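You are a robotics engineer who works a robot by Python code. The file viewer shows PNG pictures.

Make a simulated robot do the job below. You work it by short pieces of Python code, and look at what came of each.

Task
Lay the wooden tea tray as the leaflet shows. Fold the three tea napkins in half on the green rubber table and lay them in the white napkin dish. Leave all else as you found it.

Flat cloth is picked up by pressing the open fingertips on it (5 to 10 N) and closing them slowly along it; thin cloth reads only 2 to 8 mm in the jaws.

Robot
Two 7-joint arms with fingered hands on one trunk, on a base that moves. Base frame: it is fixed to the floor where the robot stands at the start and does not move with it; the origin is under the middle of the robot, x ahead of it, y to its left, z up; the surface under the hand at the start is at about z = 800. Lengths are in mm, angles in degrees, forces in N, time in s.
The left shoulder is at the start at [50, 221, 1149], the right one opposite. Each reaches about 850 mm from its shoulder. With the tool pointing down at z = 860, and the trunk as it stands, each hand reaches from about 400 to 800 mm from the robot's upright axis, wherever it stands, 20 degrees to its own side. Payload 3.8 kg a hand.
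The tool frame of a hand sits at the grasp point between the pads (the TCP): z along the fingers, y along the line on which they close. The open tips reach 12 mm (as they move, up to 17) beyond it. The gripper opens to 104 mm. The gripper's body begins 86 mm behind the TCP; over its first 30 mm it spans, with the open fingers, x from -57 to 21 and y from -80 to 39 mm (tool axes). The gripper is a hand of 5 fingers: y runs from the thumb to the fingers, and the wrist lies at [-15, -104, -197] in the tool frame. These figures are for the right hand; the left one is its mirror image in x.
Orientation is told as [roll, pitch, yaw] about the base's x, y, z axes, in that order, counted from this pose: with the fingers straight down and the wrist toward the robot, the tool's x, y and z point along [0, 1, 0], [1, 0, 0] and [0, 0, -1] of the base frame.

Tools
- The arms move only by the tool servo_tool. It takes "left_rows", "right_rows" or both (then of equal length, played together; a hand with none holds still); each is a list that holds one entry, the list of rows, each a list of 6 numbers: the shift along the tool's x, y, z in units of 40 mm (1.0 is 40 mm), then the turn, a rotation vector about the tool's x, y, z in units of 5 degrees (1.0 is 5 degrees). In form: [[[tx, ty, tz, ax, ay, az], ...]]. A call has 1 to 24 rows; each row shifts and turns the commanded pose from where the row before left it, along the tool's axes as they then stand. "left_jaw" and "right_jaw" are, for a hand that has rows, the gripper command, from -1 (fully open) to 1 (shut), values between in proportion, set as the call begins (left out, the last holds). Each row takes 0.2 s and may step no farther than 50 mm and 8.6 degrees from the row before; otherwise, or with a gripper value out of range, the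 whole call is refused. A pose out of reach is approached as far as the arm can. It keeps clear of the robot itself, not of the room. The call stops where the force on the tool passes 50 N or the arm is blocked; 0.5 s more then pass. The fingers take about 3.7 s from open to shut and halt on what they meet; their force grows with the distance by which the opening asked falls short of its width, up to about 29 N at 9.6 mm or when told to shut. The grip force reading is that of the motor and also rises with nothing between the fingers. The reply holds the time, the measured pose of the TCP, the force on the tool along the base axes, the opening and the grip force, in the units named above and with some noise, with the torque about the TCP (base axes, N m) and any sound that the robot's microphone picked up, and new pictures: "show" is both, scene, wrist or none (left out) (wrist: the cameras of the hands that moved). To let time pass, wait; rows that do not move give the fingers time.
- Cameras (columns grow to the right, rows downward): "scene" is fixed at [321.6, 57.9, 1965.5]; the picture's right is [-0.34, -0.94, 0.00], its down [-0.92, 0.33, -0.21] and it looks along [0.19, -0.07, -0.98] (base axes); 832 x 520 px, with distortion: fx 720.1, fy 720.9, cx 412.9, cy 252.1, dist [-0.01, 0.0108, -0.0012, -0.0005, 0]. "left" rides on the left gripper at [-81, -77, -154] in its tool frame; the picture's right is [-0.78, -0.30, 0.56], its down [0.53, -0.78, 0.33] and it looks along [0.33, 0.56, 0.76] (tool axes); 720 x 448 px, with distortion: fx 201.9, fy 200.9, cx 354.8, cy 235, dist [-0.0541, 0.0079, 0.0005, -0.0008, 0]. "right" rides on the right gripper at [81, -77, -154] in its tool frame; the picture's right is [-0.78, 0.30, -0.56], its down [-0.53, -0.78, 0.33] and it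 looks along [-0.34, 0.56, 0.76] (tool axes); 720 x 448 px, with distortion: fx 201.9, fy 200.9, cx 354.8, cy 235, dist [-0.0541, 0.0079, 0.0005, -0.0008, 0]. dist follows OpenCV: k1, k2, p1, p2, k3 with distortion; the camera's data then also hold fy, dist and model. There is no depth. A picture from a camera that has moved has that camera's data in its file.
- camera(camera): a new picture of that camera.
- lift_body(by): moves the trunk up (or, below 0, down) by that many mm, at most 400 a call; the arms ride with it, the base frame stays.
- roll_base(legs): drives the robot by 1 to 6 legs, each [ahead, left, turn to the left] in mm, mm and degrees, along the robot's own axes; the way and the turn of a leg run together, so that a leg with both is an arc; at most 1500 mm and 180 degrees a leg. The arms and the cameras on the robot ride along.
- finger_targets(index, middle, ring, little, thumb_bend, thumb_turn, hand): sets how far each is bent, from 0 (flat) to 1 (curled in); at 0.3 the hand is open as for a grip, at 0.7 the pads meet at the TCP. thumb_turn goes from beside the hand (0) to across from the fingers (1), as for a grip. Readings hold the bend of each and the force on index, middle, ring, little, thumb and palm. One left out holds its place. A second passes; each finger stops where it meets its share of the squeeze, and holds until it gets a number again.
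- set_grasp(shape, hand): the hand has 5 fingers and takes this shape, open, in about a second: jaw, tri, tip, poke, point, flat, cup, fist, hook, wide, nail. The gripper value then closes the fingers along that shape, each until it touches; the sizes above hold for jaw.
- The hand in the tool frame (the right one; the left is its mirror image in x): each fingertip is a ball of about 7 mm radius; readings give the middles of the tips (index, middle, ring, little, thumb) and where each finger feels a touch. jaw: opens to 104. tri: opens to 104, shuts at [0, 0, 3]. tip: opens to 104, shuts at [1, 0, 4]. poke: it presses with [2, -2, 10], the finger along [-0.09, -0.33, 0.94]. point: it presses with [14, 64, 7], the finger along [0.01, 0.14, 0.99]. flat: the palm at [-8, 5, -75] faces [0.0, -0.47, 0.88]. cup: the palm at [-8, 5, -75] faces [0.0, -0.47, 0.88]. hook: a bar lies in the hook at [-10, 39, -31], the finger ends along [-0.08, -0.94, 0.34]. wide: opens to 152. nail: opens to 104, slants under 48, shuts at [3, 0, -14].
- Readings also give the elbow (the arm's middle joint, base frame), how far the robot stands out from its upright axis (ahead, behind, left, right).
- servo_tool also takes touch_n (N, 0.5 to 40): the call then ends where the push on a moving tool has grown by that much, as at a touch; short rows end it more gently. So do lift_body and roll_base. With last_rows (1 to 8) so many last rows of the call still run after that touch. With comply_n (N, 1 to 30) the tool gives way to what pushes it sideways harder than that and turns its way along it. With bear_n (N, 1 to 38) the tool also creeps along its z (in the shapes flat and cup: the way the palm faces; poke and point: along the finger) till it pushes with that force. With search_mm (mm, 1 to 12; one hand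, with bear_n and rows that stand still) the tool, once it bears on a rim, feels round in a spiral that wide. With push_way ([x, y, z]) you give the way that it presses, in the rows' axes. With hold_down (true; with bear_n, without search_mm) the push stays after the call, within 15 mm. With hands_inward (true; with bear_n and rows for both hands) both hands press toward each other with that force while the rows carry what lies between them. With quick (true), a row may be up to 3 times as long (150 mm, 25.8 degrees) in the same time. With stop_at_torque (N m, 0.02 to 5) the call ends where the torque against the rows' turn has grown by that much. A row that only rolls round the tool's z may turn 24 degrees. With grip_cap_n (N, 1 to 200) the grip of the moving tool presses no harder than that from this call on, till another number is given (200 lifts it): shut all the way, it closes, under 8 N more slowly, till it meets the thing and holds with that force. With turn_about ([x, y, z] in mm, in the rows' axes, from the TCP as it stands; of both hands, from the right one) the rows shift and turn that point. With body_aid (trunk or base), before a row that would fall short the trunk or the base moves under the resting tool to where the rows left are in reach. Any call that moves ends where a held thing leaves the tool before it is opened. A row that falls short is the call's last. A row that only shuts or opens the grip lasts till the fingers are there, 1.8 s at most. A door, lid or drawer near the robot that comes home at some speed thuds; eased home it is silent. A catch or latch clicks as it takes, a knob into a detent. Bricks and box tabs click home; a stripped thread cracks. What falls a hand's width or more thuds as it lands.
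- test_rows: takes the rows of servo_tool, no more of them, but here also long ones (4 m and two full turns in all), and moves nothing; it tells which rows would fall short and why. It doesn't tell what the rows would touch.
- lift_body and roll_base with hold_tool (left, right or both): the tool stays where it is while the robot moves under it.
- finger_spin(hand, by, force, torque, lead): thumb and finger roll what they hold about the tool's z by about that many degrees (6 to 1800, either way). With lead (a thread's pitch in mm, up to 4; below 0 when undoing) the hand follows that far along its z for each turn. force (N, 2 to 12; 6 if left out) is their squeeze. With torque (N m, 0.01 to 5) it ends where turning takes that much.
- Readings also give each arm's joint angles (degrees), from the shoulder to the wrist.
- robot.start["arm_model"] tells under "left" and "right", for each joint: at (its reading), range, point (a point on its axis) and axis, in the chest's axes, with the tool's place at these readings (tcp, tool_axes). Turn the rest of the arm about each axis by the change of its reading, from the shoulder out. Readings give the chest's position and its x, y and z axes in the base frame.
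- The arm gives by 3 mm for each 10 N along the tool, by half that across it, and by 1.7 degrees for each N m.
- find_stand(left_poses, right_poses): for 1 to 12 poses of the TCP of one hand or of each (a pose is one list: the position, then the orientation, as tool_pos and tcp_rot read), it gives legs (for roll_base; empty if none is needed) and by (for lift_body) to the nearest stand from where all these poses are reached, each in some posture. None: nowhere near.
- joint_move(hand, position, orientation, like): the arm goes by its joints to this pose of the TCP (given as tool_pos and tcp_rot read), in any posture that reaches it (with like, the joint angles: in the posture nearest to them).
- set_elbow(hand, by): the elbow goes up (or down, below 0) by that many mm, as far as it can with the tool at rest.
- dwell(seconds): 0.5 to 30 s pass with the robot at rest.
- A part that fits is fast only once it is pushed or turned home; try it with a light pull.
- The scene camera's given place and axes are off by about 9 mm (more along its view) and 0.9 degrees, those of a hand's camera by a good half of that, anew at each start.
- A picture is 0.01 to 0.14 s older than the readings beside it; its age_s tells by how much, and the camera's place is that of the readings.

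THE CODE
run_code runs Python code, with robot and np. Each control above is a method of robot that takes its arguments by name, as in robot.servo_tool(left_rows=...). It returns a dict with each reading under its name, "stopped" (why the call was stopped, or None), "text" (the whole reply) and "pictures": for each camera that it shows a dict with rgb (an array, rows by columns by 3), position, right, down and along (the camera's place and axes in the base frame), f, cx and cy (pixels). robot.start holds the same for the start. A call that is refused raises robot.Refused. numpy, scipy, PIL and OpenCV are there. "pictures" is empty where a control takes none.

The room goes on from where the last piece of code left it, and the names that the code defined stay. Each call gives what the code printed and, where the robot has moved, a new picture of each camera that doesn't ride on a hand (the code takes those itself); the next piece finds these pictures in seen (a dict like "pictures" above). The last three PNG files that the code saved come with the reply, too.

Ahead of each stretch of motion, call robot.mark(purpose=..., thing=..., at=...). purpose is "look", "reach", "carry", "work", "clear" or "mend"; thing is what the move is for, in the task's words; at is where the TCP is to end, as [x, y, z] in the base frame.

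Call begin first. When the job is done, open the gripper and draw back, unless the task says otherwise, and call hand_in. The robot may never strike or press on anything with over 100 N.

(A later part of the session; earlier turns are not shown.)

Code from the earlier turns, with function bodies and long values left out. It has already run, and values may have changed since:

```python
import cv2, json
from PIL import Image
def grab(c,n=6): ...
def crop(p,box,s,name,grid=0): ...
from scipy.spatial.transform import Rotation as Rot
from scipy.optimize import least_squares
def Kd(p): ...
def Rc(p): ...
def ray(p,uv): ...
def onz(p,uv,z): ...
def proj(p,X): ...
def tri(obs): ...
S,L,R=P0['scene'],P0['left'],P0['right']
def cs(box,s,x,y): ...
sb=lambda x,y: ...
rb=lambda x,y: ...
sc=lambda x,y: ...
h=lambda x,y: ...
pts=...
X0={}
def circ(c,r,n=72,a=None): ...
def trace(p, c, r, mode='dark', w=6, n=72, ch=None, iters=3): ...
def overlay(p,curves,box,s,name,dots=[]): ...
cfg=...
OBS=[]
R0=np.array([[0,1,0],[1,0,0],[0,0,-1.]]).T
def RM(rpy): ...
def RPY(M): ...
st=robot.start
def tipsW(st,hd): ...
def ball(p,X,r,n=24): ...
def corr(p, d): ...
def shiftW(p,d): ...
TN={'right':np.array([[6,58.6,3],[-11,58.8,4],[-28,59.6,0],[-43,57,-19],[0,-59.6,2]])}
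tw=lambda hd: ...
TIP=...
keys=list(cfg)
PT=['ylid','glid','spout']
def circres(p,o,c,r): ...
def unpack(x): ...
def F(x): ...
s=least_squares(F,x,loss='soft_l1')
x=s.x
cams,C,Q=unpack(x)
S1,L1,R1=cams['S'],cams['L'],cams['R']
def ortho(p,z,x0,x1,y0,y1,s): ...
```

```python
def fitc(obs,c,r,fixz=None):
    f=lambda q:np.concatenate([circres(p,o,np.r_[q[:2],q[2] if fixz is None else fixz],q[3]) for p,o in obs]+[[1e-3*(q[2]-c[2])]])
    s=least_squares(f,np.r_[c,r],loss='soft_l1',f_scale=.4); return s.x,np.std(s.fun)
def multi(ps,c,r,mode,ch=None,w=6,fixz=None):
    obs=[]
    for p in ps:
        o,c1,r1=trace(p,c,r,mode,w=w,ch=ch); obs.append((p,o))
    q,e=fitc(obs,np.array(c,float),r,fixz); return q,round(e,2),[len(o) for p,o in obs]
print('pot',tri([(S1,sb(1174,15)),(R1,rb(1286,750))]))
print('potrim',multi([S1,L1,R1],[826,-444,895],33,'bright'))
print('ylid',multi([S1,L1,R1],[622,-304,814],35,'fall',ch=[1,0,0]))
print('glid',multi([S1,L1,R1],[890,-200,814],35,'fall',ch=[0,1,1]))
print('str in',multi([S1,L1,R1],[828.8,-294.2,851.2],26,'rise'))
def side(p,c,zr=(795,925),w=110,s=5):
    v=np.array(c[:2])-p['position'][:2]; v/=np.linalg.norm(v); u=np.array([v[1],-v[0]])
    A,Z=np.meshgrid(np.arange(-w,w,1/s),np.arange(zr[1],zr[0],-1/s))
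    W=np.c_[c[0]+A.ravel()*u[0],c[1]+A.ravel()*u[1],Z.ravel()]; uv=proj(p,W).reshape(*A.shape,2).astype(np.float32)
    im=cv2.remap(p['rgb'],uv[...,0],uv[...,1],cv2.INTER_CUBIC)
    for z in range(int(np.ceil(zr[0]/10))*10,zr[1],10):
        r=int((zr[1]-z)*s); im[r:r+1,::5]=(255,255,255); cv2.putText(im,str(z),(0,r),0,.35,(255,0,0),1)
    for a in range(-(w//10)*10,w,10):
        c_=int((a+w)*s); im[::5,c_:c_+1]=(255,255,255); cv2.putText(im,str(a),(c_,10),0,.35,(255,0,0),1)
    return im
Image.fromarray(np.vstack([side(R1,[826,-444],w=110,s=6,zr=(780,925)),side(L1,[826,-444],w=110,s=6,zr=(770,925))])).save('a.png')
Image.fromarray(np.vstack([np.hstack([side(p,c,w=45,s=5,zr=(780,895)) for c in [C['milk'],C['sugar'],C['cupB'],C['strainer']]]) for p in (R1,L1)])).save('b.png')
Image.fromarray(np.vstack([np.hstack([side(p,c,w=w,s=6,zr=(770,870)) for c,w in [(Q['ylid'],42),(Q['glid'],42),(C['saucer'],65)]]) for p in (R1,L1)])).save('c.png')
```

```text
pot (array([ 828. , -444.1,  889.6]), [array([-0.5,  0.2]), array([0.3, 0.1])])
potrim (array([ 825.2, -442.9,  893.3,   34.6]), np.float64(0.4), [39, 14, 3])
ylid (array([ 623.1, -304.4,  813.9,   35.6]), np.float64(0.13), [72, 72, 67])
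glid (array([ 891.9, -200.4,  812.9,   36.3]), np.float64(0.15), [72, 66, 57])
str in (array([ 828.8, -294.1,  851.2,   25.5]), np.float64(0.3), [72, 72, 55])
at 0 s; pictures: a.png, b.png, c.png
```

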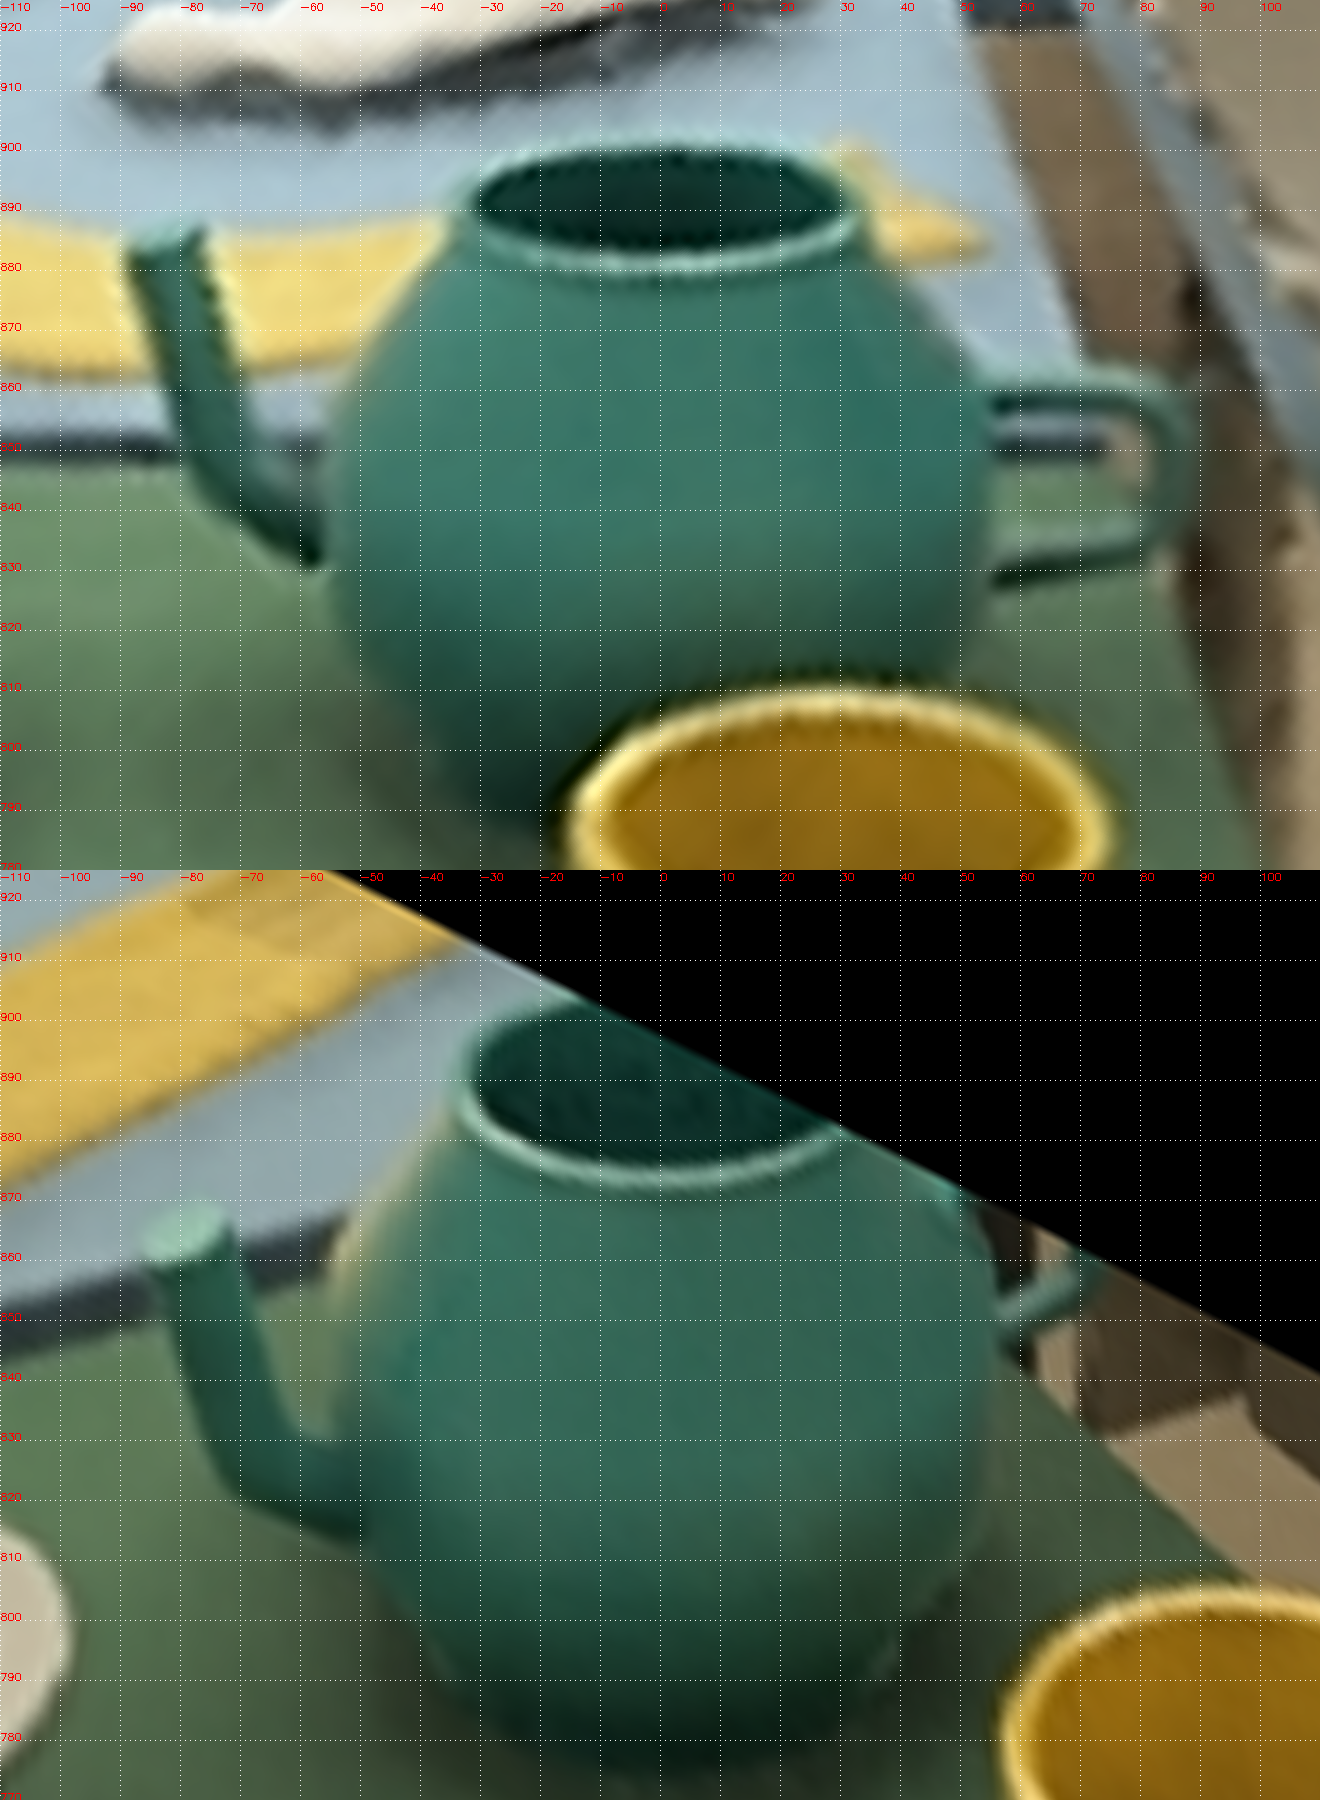

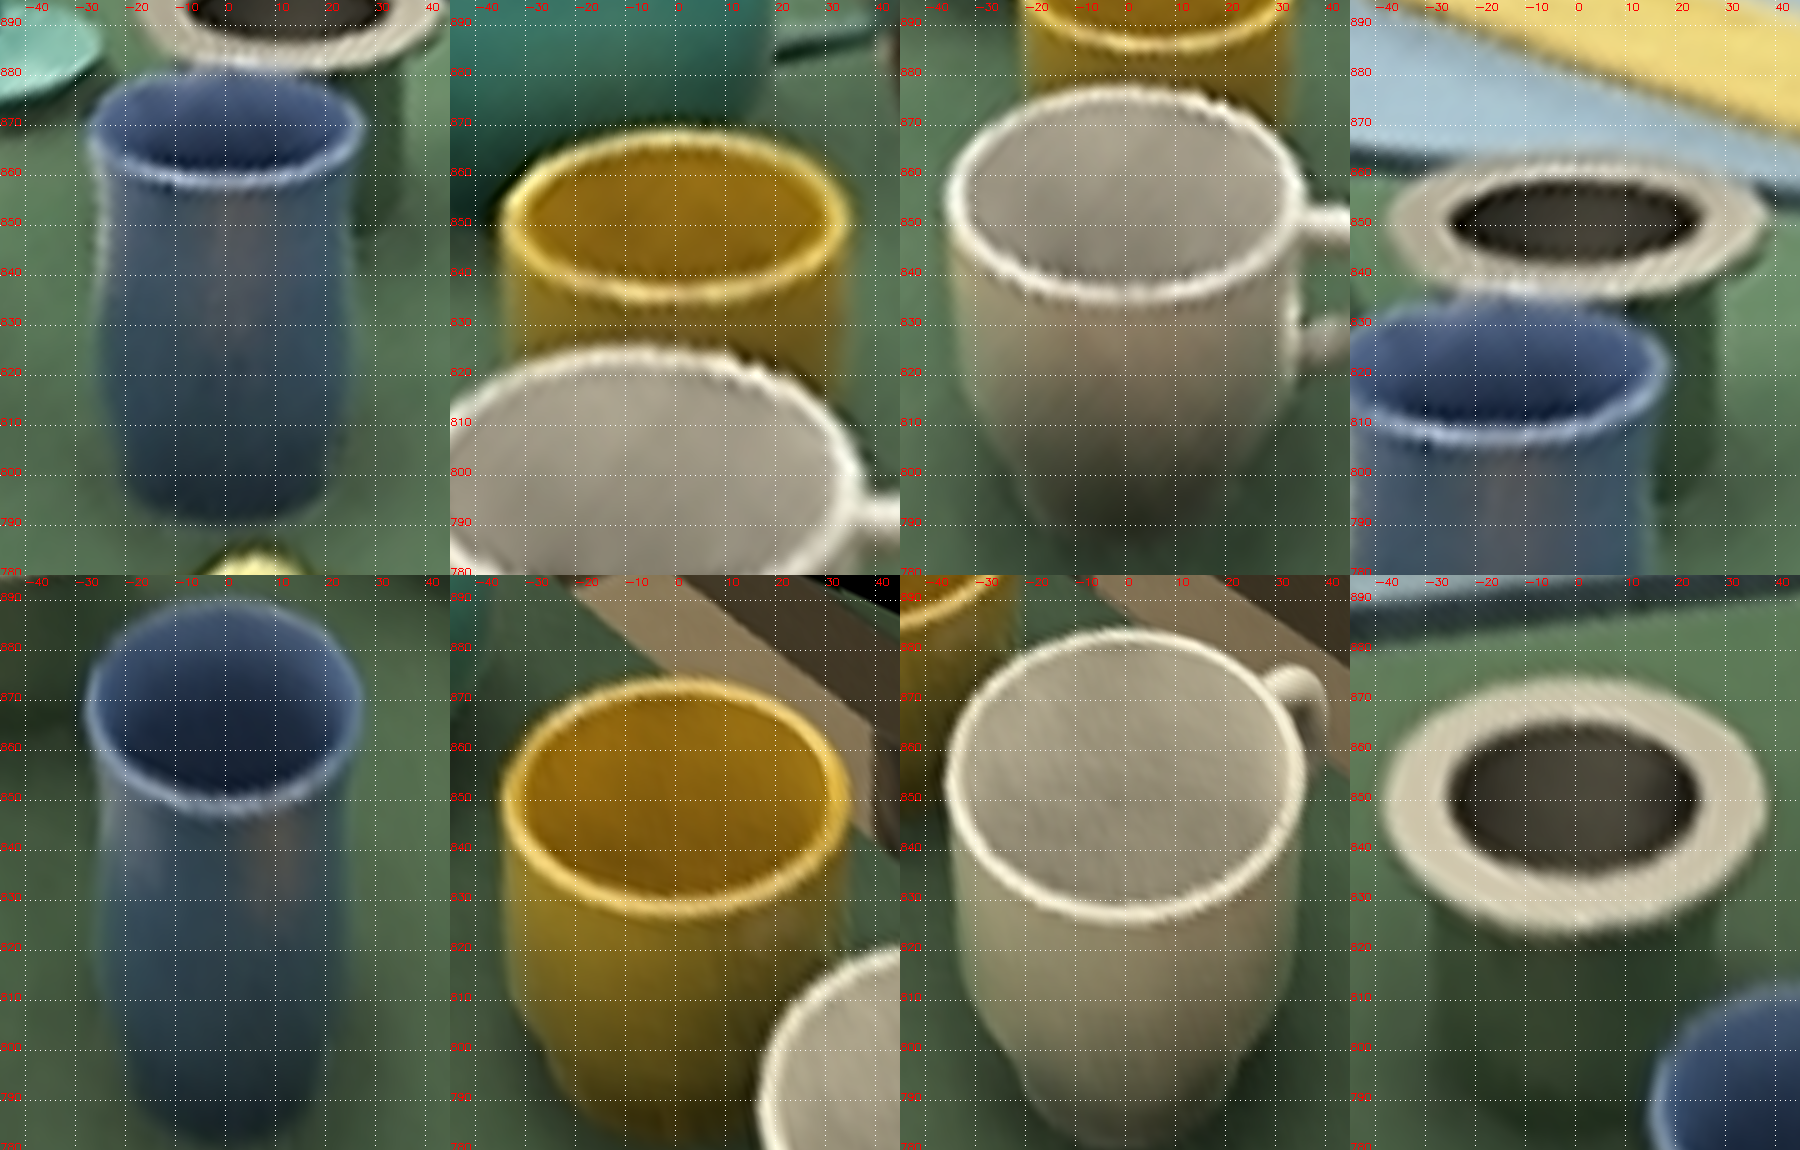

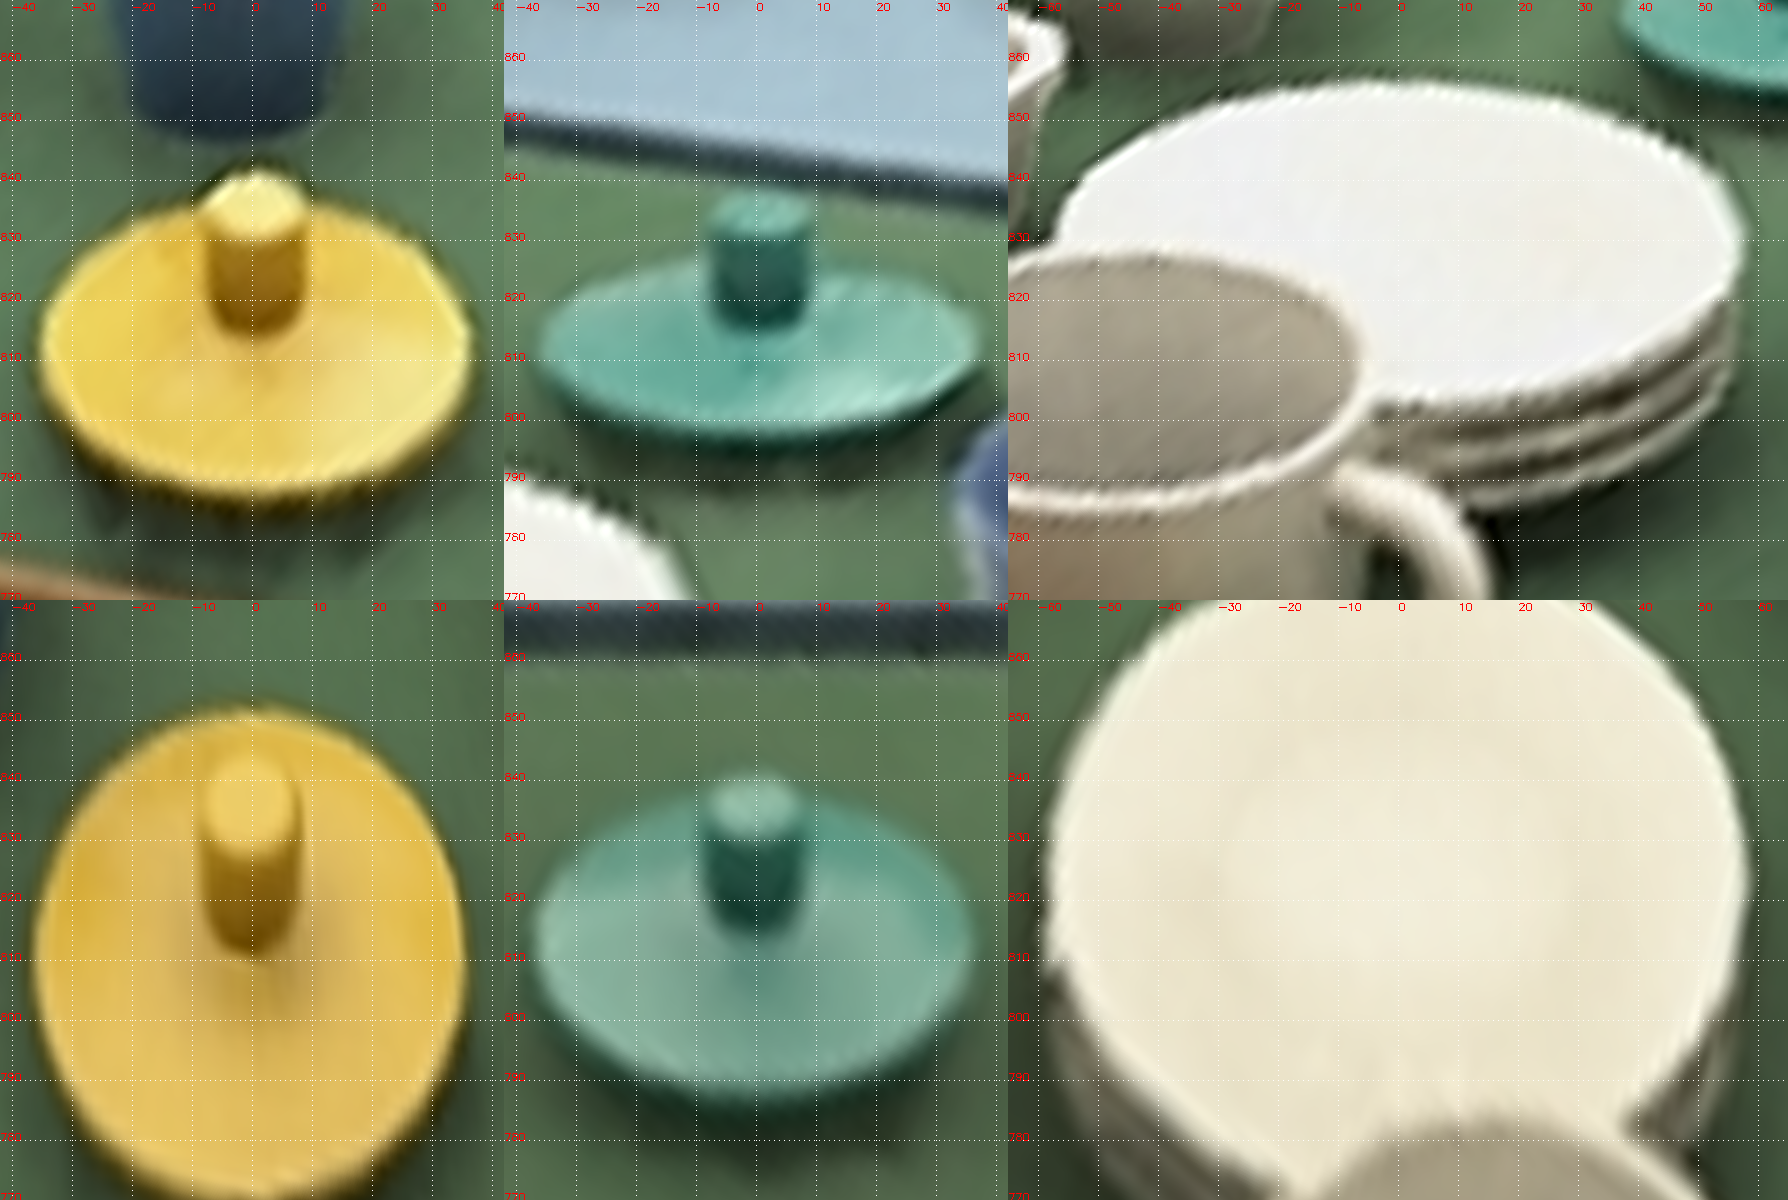

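```python
AM=robot.start['arm_model']
def FKc(hd,q):
    m=AM[hd]; Rm=np.eye(3); t=np.zeros(3); pts_=[]; axs=[]
    for i in range(7):
        a=np.array(m['axis'][i]); a=a/np.linalg.norm(a); p=np.array(m['point'][i])
        pts_.append(Rm@p+t); axs.append(Rm@a)
        Ri=Rot.from_rotvec(a*np.radians(q[i]-m['at'][i])).as_matrix()
        t=Rm@(p-Ri@p)+t; Rm=Rm@Ri
    T=np.array(m['tool_axes']).T
    return Rm@np.array(m['tcp'])+t, Rm@T, np.array(pts_), np.array(axs)
def chest(s): return np.array(s['chest position']),np.array(s['chest axes']).T
cp,cR=chest(st)
for hd in('left','right'):
    p,M,pp,_=FKc(hd,st[hd+'_joint angles']); print(cp+cR@p,RPY(cR@M)); print(cp+pp@cR.T)
def IK(hd,pos,rpy,q0,cp,cR,wq=0.02):
    lo,hi=np.array(AM[hd]['range']).T; Mt=RM(rpy)
    def f(q):
        p,M,_,_=FKc(hd,q); return np.r_[cp+cR@p-pos,np.degrees(Rot.from_matrix((cR@M).T@Mt).as_rotvec())*3,wq*(q-q0)]
    s=least_squares(f,np.clip(q0,lo+2.1,hi-2.1),bounds=(lo+2,hi-2)); return s.x,np.linalg.norm(s.fun[:6])
def fs(**k):
    r=robot.find_stand(**k); return r['text']
print(fs(right_poses=[[827,-444,845,0,0,-10],[496,-170,850,0,0,-10]]))
print(fs(right_poses=[[827,-444,845,0,0,-10],[496,-170,850,0,0,-10],[891,-200,828,0,0,0],[459,-405,860,0,0,-10],[829,-294,850,0,0,0]]))
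print(fs(right_poses=[[733,-167,832,0,0,30],[379,-116,822,0,0,30],[357,-240,822,0,0,30],[335,-365,822,0,0,30]]))
print(fs(right_poses=[[827,-444,845,0,0,-10],[496,-170,850,0,0,-10],[891,-200,828,0,0,0],[459,-405,860,0,0,-10],[829,-294,850,0,0,0],[379,-116,822,0,0,30],[357,-240,822,0,0,30],[335,-365,822,0,0,30]]))
```

```text
[ 459.5  -27.9 1004.2] [0.1 0.3 0.4]
[[  49.9  152.  1148.9]
 [  49.9  221.  1148.9]
 [ 130.3  255.8 1147.6]
 [ 329.5  310.3 1149.3]
 [ 358.1  206.5 1167.1]
 [ 355.9  -13.8 1202. ]
 [ 388.7  -13.5 1157.9]]
[ 320.8 -417.9  926.3] [-0.4 -0.3  0.3]
[[  49.8 -152.2 1148.9]
 [  49.9 -221.2 1149. ]
 [  30.9 -269.4 1219.6]
 [   6.7 -402.  1376. ]
 [  81.3 -429.2 1301.2]
 [ 215.5 -432.  1123.1]
 [ 248.8 -432.1 1079.4]]
legs: [[150.0, -150.0, 0.0]]
by: -100.0
legs: [[150.0, -750.0, 0.0], [0.0, 0.0, 90.0]]
by: -200.0
legs: [[75.0, 225.0, 0.0], [0.0, 0.0, 15.0]]
by: -200.0
legs: None
by: None
at 0 s; pictures: scene
```

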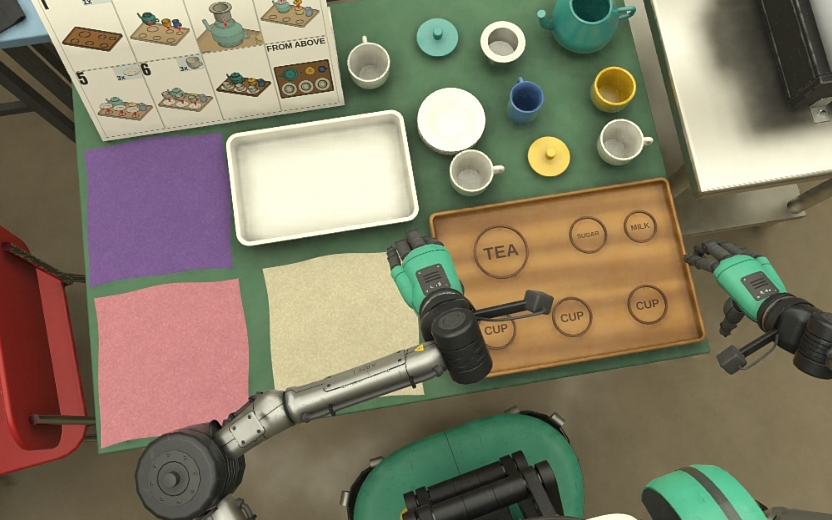

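```python
for x_ in (720,740,760,780,800,820,850,880):
    print(x_,fs(right_poses=[[x_,-221,828,0,0,0]]).replace('\n',' '))
for x_ in (400,360,330,300,270,240):
    print(x_,[fs(right_poses=[[x_,y_,828,0,0,yw]]).replace('\n',' ') for y_,yw in((-100,30),(-221,30),(-350,0))])
crop(S,(300,380,832,520),3,'a.png',20)
crop(R,(0,200,330,448),4,'b.png',20)
crop(L,(400,380,720,448),5,'c.png',20)
```

```text
720 legs: [] by: -200.0
740 legs: [[75.0, 0.0, 0.0]] by: -100.0
760 legs: [[75.0, 0.0, 0.0]] by: -100.0
780 legs: [[75.0, 0.0, 0.0]] by: -200.0
800 legs: [[75.0, 0.0, 0.0]] by: -200.0
820 legs: [[150.0, 0.0, 0.0]] by: -100.0
850 legs: [[225.0, 0.0, 0.0]] by: -100.0
880 legs: [[225.0, 0.0, 0.0]] by: -100.0
400 ['legs: [] by: 0.0', 'legs: [] by: 0.0', 'legs: [] by: 0.0']
360 ['legs: [] by: 0.0', 'legs: [] by: 0.0', 'legs: [] by: 0.0']
330 ['legs: [] by: 100.0', 'legs: [] by: 100.0', 'legs: [] by: 0.0']
300 ['legs: [] by: 100.0', 'legs: [] by: 100.0', 'legs: [] by: 100.0']
270 ['legs: [] by: 100.0', 'legs: [] by: 100.0', 'legs: [] by: 100.0']
240 ['legs: [] by: 100.0', 'legs: [] by: 100.0', 'legs: [] by: 100.0']
at 0 s; pictures: scene, a.png, b.png, c.png
```

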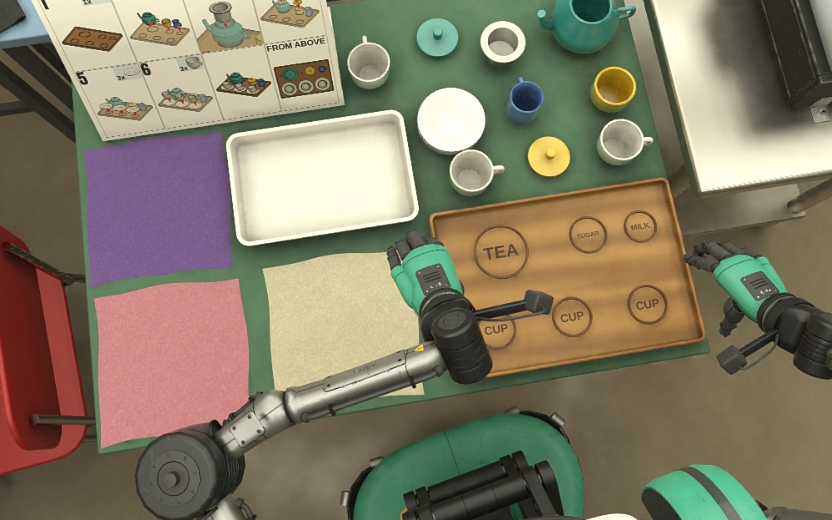

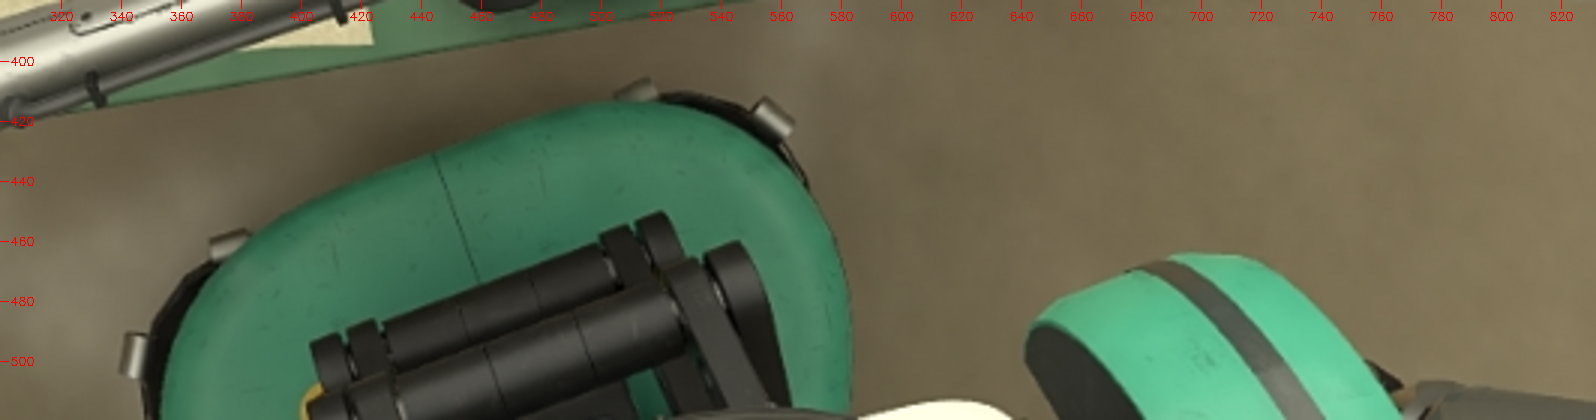

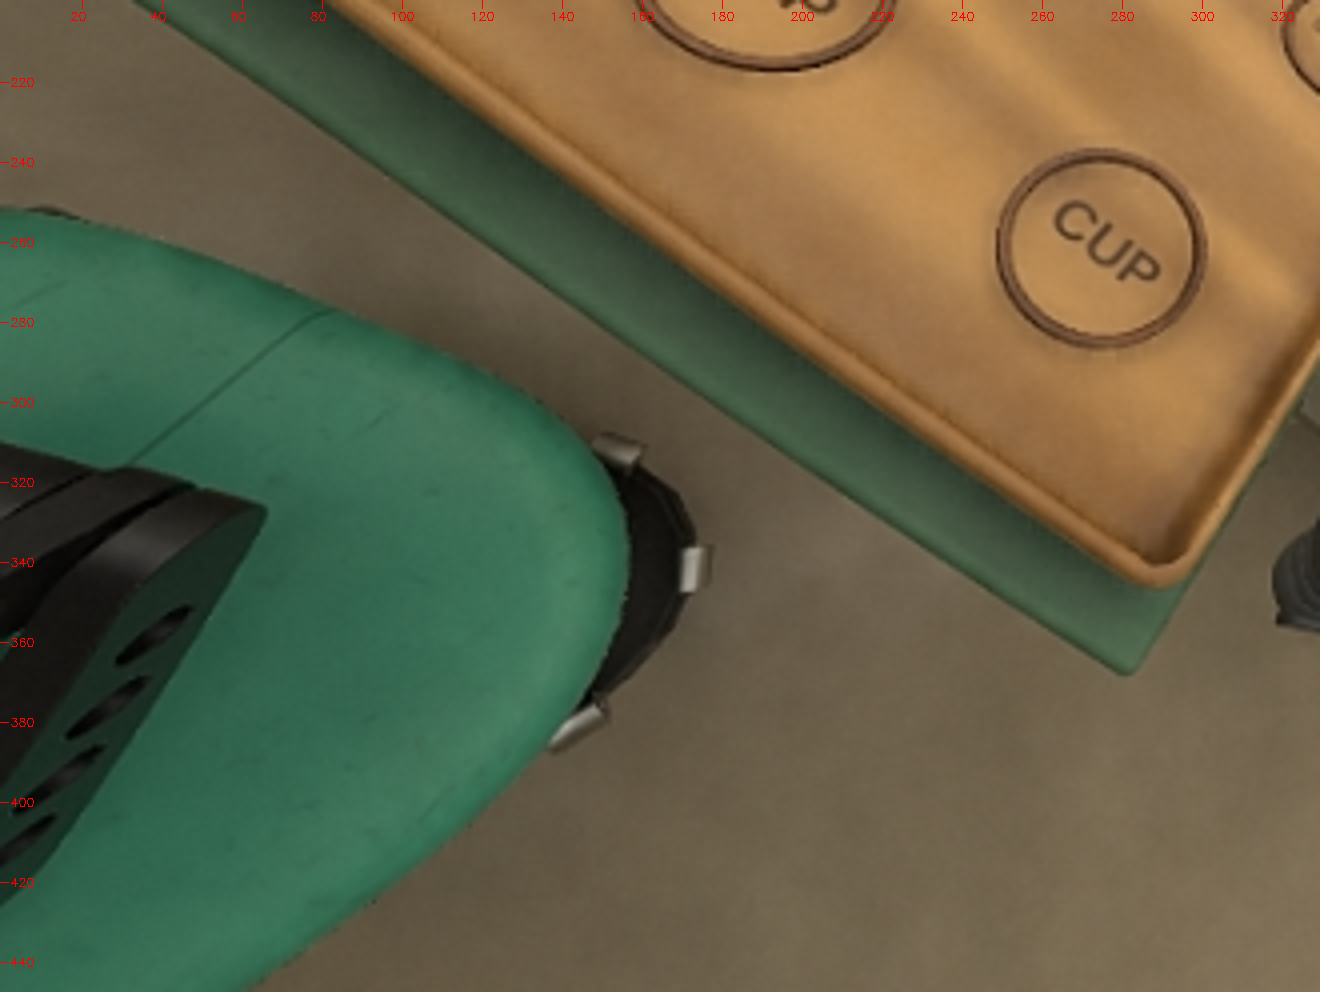

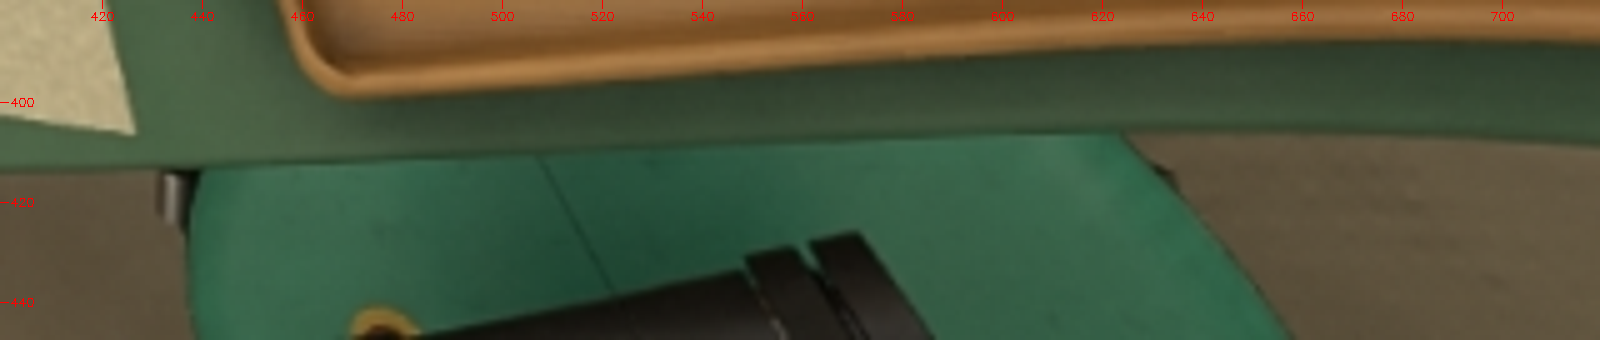

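```python
print('knee',tri([(S1,cs((300,380),3,660,211)),(L1,cs((400,380),5,860,231))]),tri([(S1,cs((300,380),3,660,211)),(R1,cs((0,200),4,266,510))]))
print('wheel',tri([(S1,cs((300,380),3,772,118)),(R1,cs((0,200),4,696,570))]))
for j4 in (2,10,20,30,144):
    q=np.array(st['right_joint angles'],float);q[3]=j4; _,_,pp,ax=FKc('right',q); print(j4,np.linalg.norm(pp[5]-pp[1]))
def tf(u,v,z=None):
    a=np.radians(-10.1); o=np.array([u*np.cos(a)-v*np.sin(a),u*np.sin(a)+v*np.cos(a)]); return o if z is None else np.r_[o,z]
def uvf(X):
    a=np.radians(10.1); X=np.array(X,float); return np.stack([X[...,0]*np.cos(a)-X[...,1]*np.sin(a),X[...,0]*np.sin(a)+X[...,1]*np.cos(a)],-1)
def standchest(bx,by,hd_,dz=0):
    Rz=Rot.from_euler('z',hd_,degrees=True).as_matrix(); return np.array([bx,by,dz])+Rz@cp, Rz@cR
QN={'right':np.array([50,40,-50,80,50,0,60.]),'left':np.array([50,40,-50,80,50,0,60.])}
def tryposes(hd,poses,c,cr):
    for nm,p in poses:
        q,e=IK(hd,np.array(p[:3],float),p[3:],QN[hd],c,cr); _,_,pp,_=FKc(hd,q)
        print(f'{nm:9s} err {e:5.1f} q',np.round(q),'d',round(np.linalg.norm(pp[5]-pp[1])),'elb',np.round(c+cr@pp[3]))
poses=[('pot',[827,-444,845,0,0,-10]),('TEA',[496,-170,850,0,0,-10]),('TEA20',[496,-170,850,0,0,15]),('sugar',[692,-443,835,0,0,-10]),('SUGAR',[475,-317,840,0,0,-10]),('milk',[715,-290,850,0,0,65]),('MILK',[459,-405,855,0,0,-35]),('str',[829,-294,845,0,0,0]),('glid',[891,-200,830,0,0,0]),('ylid',[623,-304,830,0,0,0]),('saucer',[733,-167,832,0,0,30]),('C1',[379,-116,822,0,0,30]),('C2',[357,-240,822,0,0,30]),('C3',[335,-365,822,0,0,30]),('cupC',[865,-66,845,0,0,45])]
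b=tf(175,0); print(b); tryposes('right',poses,*standchest(b[0],b[1],-10,-60))
```

```text
knee (array([ 149.7, -129.3,  455.2]), [array([0.3, 0. ]), array([-0.4, -0.1])]) (array([ 148.9, -129.1,  452. ]), [array([0.1, 0.3]), array([ 0.4, -0.4])])
wheel (array([ 154.8, -278. ,  160.7]), [array([0., 0.]), array([ 0., -0.])])
2 620.8394010605145
10 622.7086703461624
20 620.7934797237301
30 614.1695281287094
144 250.20930538984913
[172.3 -30.7]
pot       err   0.0 q [ 79.  37. -62.  58.  57. -60.  19.] d 571 elb [ 393. -450. 1021.]
TEA       err  19.9 q [ 86.  45. -88. 142.  47. -99.  94.] d 260 elb [ 371. -478. 1043.]
TEA20     err  23.9 q [ 87.  57. -87. 142.  54. -75.  63.] d 260 elb [ 320. -514. 1055.]
sugar     err   0.0 q [ 64.  64. -57. 100.  56. -62.  35.] d 447 elb [ 270. -528. 1018.]
SUGAR     err  39.6 q [ 84.  86. -85. 142.  60. -69.  60.] d 260 elb [ 180. -550. 1079.]
milk      err   0.0 q [ 68.  40. -51.  78.  91. -78. -48.] d 521 elb [ 368. -461.  987.]
MILK      err  33.0 q [ 79.  98. -77. 142.  59. -76.  74.] d 260 elb [ 125. -545. 1098.]
str       err   0.0 q [ 80.  30. -67.  68.  54. -63.  28.] d 546 elb [ 416. -420. 1016.]
glid      err   0.0 q [ 84.   3. -66.  36.  50. -57.  23.] d 608 elb [ 468. -297. 1031.]
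ylid      err   0.0 q [ 60.  64. -60. 124.  48. -69.  48.] d 347 elb [ 264. -528. 1009.]
saucer    err   0.0 q [ 76.  35. -71.  93.  63. -61.  16.] d 472 elb [ 396. -439. 1002.]
C1        err  74.9 q [ 104.   34. -107.  142.   65.  -72.   71.] d 260 elb [ 412. -440. 1106.]
C2        err  87.1 q [ 77. 102. -94. 142. -76.  41. 160.] d 260 elb [ 104. -540. 1098.]
C3        err  37.4 q [ 79. 133. -99. 142. 122. -42. -58.] d 260 elb [ -24. -458. 1142.]
cupC      err   4.5 q [ 89. -16. -46.  11.  64. -58. -38.] d 623 elb [ 471. -208. 1065.]
at 0 s; pictures: none, as the robot has not moved
```

```python
import time
la=lambda x,y:cs((175,55),7,x,y); sl=lambda x,y:cs((150,0),8,x,y); sn=lambda x,y:cs((60,90),3.6,x,y); ln=lambda x,y:cs((220,150),4.5,x,y)
lf={'a':[(S1,sl(920,352)),(L1,la(778,683))],'b':[(S1,sl(415,432)),(L1,la(617,812))],'c':[(S1,sl(1425,476)),(L1,la(1033,643))],'d':[(S1,sl(1053,788)),(L1,la(962,893))],'e':[(S1,sl(1473,720)),(L1,la(1130,780))],'f':[(S1,sl(992,541)),(L1,la(865,770))],'g':[(S1,sl(1408,285)),(L1,la(970,525))]}
LP=[]
for k,o in lf.items():
    X,e=tri(o); LP.append(X); print(k,X,uvf(X),e)
LP=np.array(LP); c0=LP.mean(0); n=np.linalg.svd(LP-c0)[2][2]; print('normal',np.round(n,3).tolist())
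def onplane(p,uv,c0,n):
    v=ray(p,uv)[0]; return p['position']+v*((c0-p['position'])@n)/(v@n)
for nm,X in [('BR',onplane(S1,sl(1560,838),c0,n)),('BL',onplane(S1,sn(156,184),c0,n)),('TR',onplane(L1,la(672,55),c0,n)),('TL',onplane(L1,la(72,772),c0,n))]: print(nm,X,uvf(X))
print('stand base',tri([(S1,sl(1438,55)),(L1,la(1160,552))]))
# dish rim corners, tray rim corners
for nm,o in {'dishFR':[(S1,sn(1212,88)),(L1,ln(688,50)),(R1,rb(290,103))],'dishNR':[(S1,sn(1276,452)),(L1,ln(770,338))],'trayFL':[(S1,sc(210,181)),(L1,ln(848,322)),(R1,h(408,69))],'trayNR':[(S1,sc(1292,675)),(R1,h(582,688))]}.items():
    X,e=tri(o); print(nm,X,uvf(X),e)
# side table edge
for z in (800,850,900,950):
    print(z,uvf(onz(S1,[[697,193],[665,80],[646,10]],z)).tolist().__repr__()[:0],np.round(uvf(onz(S1,[[697,193],[665,80],[646,10]],z))).tolist(),np.round(uvf(onz(R1,[h(836,375),h(870,290),h(903,215)],z))).tolist())
crop(R,(380,70,680,330),4.5,'a.png',20); crop(S,(620,0,832,260),4.5,'b.png',20)
```

```text
a [913.   86.1 927.6] [883.8 244.9] [array([-0.3,  0.4]), array([ 0.1, -0.3])]
b [929.8 182.8 928.5] [883.3 343. ] [array([ 0.4, -0.5]), array([-0.1,  0.3])]
c [875.2  -2.1 889.6] [862.  151.4] [array([-0.1,  0.1]), array([ 0. , -0.1])]
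d [860.8  89.8 837.7] [831.7 239.4] [array([ 0.3, -0.4]), array([-0.1,  0.3])]
e [845.5   2.7 838.1] [831.9 150.9] [array([-0.,  0.]), array([ 0., -0.])]
f [890.9  84.7 889.1] [862.3 239.6] [array([ 0.1, -0.1]), array([-0. ,  0.1])]
g [896.5 -10.5 926.7] [884.5 146.8] [array([ 0.4, -0.4]), array([-0.2,  0.3])]
normal [0.851, -0.145, -0.505]
BR [826.9  -8.  809.2] [815.5 137.1]
BL [898.  399.4 812. ] [814.1 550.7]
TR [ 973.9  -33.3 1064.4] [964.7 138. ]
TL [1042.3  373.7 1062.6] [960.6 550.7]
stand base (array([1014.6,  -41.4,  803.7]), [array([ 0.2, -0.1]), array([-0.1,  0.1])])
dishFR [771.1 -84.4 836.4] [774.   52.2] [array([ 0.7, -0.8]), array([-0.2,  0.5]), array([-0.3, -0.2])]
dishNR [595.3 -52.5 836.9] [595.2  52.7] [array([-0.1,  0.1]), array([ 0. , -0.1])]
trayFL [588.  -81.6 825.3] [593.2  22.8] [array([-0.1,  0.6]), array([-0.2,  0.2]), array([1. , 0.2])]
trayNR [ 254.6 -422.   825.5] [ 324.7 -370.8] [array([ 0.1, -0.2]), array([-0.4,  0.1])]
800  [[566.0, -431.0], [776.0, -425.0], [912.0, -422.0]] [[799.0, -449.0], [1099.0, -442.0], [1657.0, -439.0]]
850  [[555.0, -408.0], [756.0, -402.0], [887.0, -400.0]] [[707.0, -420.0], [953.0, -414.0], [1409.0, -412.0]]
900  [[544.0, -385.0], [736.0, -379.0], [861.0, -377.0]] [[616.0, -391.0], [807.0, -387.0], [1160.0, -385.0]]
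950  [[533.0, -362.0], [716.0, -356.0], [835.0, -354.0]] [[525.0, -362.0], [660.0, -359.0], [912.0, -358.0]]
at 0 s; pictures: a.png, b.png
```

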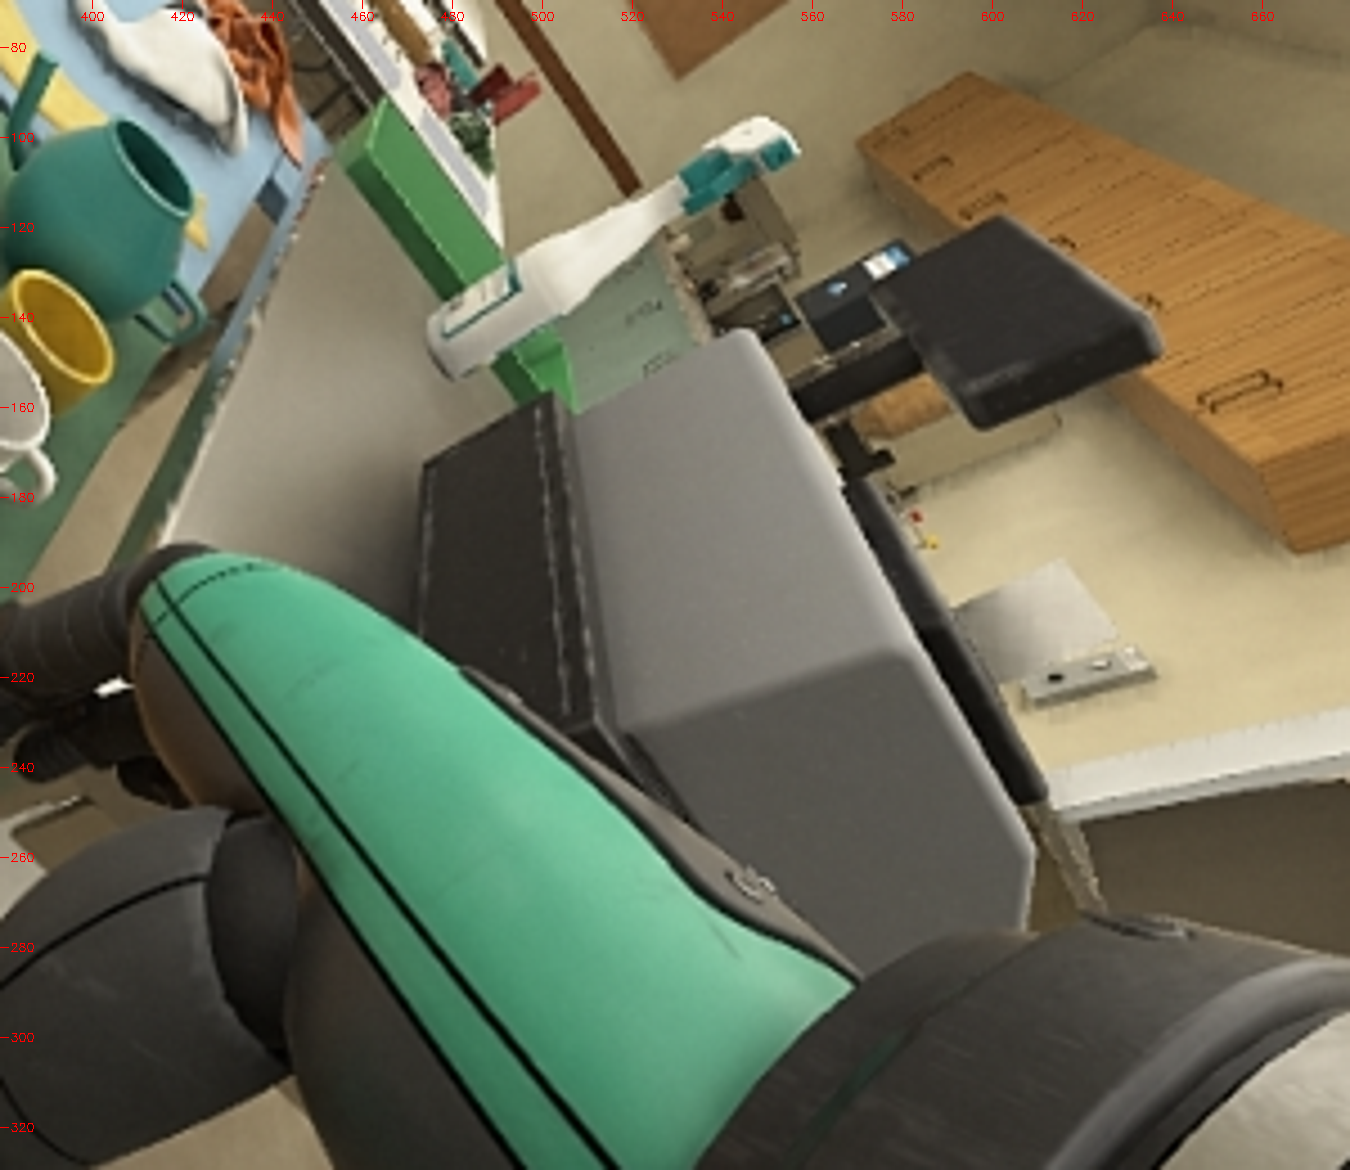

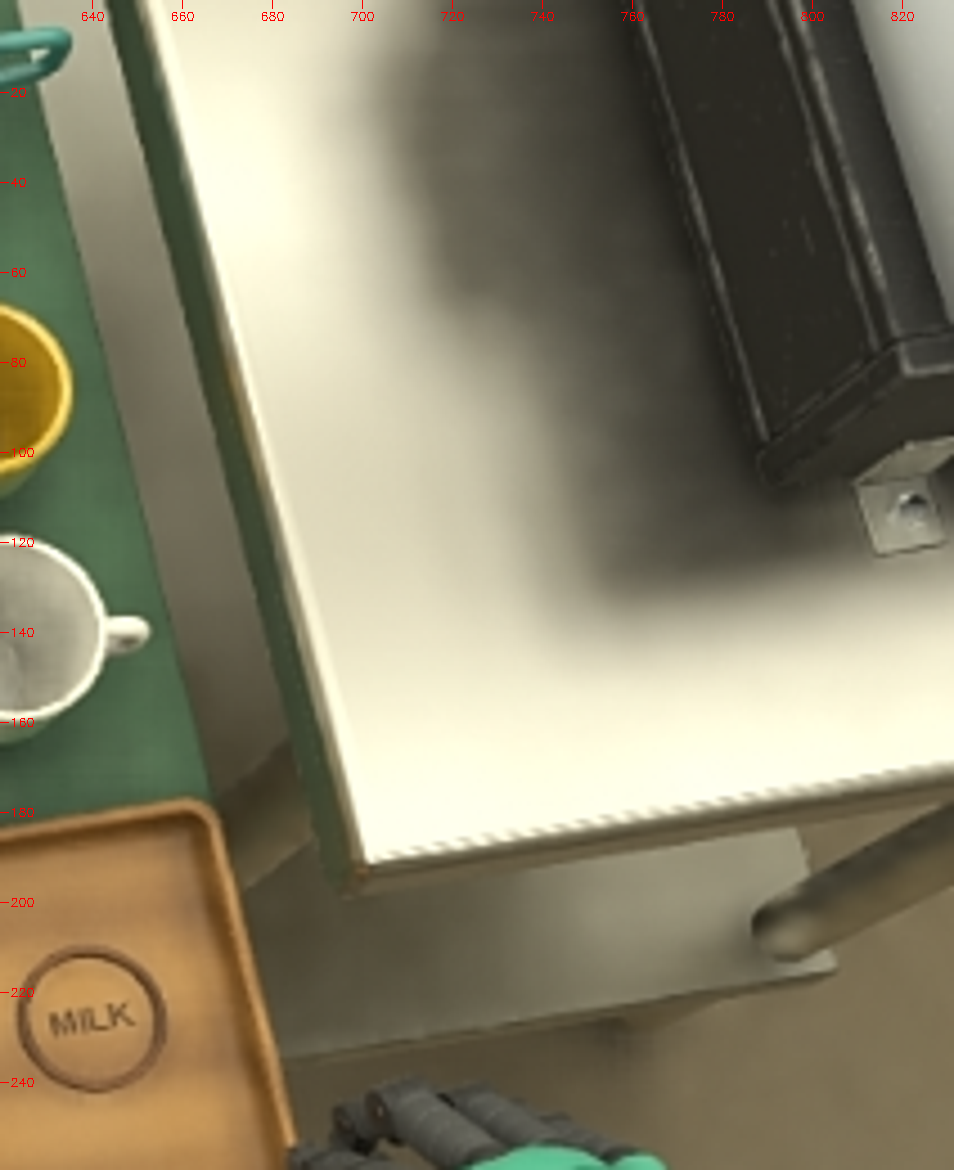

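```python
ra=lambda x,y:cs((380,70),4.5,x,y); s2=lambda x,y:cs((620,0),4.5,x,y)
for z in (820,860,900,940):
    print(z,'top',np.round(uvf(onz(S1,[s2(365,862),s2(235,360),s2(145,20)],z))).tolist(),np.round(uvf(onz(R1,[ra(165,535),ra(255,330),ra(318,180)],z))).tolist())
    print(z,'low',np.round(uvf(onz(S1,[s2(320,860),s2(195,360),s2(112,20)],z))).tolist(),np.round(uvf(onz(R1,[ra(112,565),ra(195,390)],z))).tolist())
X,e=tri([(S1,s2(897,340)),(R1,ra(597,722))]); print(X,uvf(X),e)
for z in (880,920): print(uvf(onz(S1,s2(765,470),z)),uvf(onz(R1,ra(425,468),z)))
```

```text
820 top [[564.0, -429.0], [767.0, -428.0], [912.0, -426.0]] [[753.0, -436.0], [1063.0, -434.0], [1512.0, -429.0]]
820 low [[567.0, -412.0], [769.0, -412.0], [914.0, -413.0]] [[694.0, -415.0], [906.0, -412.0]]
860 top [[555.0, -410.0], [751.0, -409.0], [891.0, -407.0]] [[681.0, -413.0], [943.0, -412.0], [1320.0, -408.0]]
860 low [[558.0, -394.0], [753.0, -394.0], [893.0, -395.0]] [[631.0, -395.0], [811.0, -393.0]]
900 top [[546.0, -391.0], [735.0, -390.0], [870.0, -389.0]] [[610.0, -390.0], [822.0, -389.0], [1129.0, -386.0]]
900 low [[549.0, -376.0], [737.0, -376.0], [872.0, -377.0]] [[569.0, -376.0], [715.0, -374.0]]
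940 top [[537.0, -373.0], [719.0, -371.0], [849.0, -370.0]] [[538.0, -367.0], [701.0, -366.0], [937.0, -364.0]]
940 low [[540.0, -358.0], [721.0, -358.0], [851.0, -359.0]] [[507.0, -356.0], [619.0, -355.0]]
[ 567.5 -702.8  957. ] [ 681.9 -592.4] [array([2.6, 0.5]), array([-1.4, -1.3])]
[ 670.6 -580.3] [ 974.2 -569.8]
[ 657.3 -555. ] [ 834.6 -512.1]
at 0 s; pictures: none, as the robot has not moved
```

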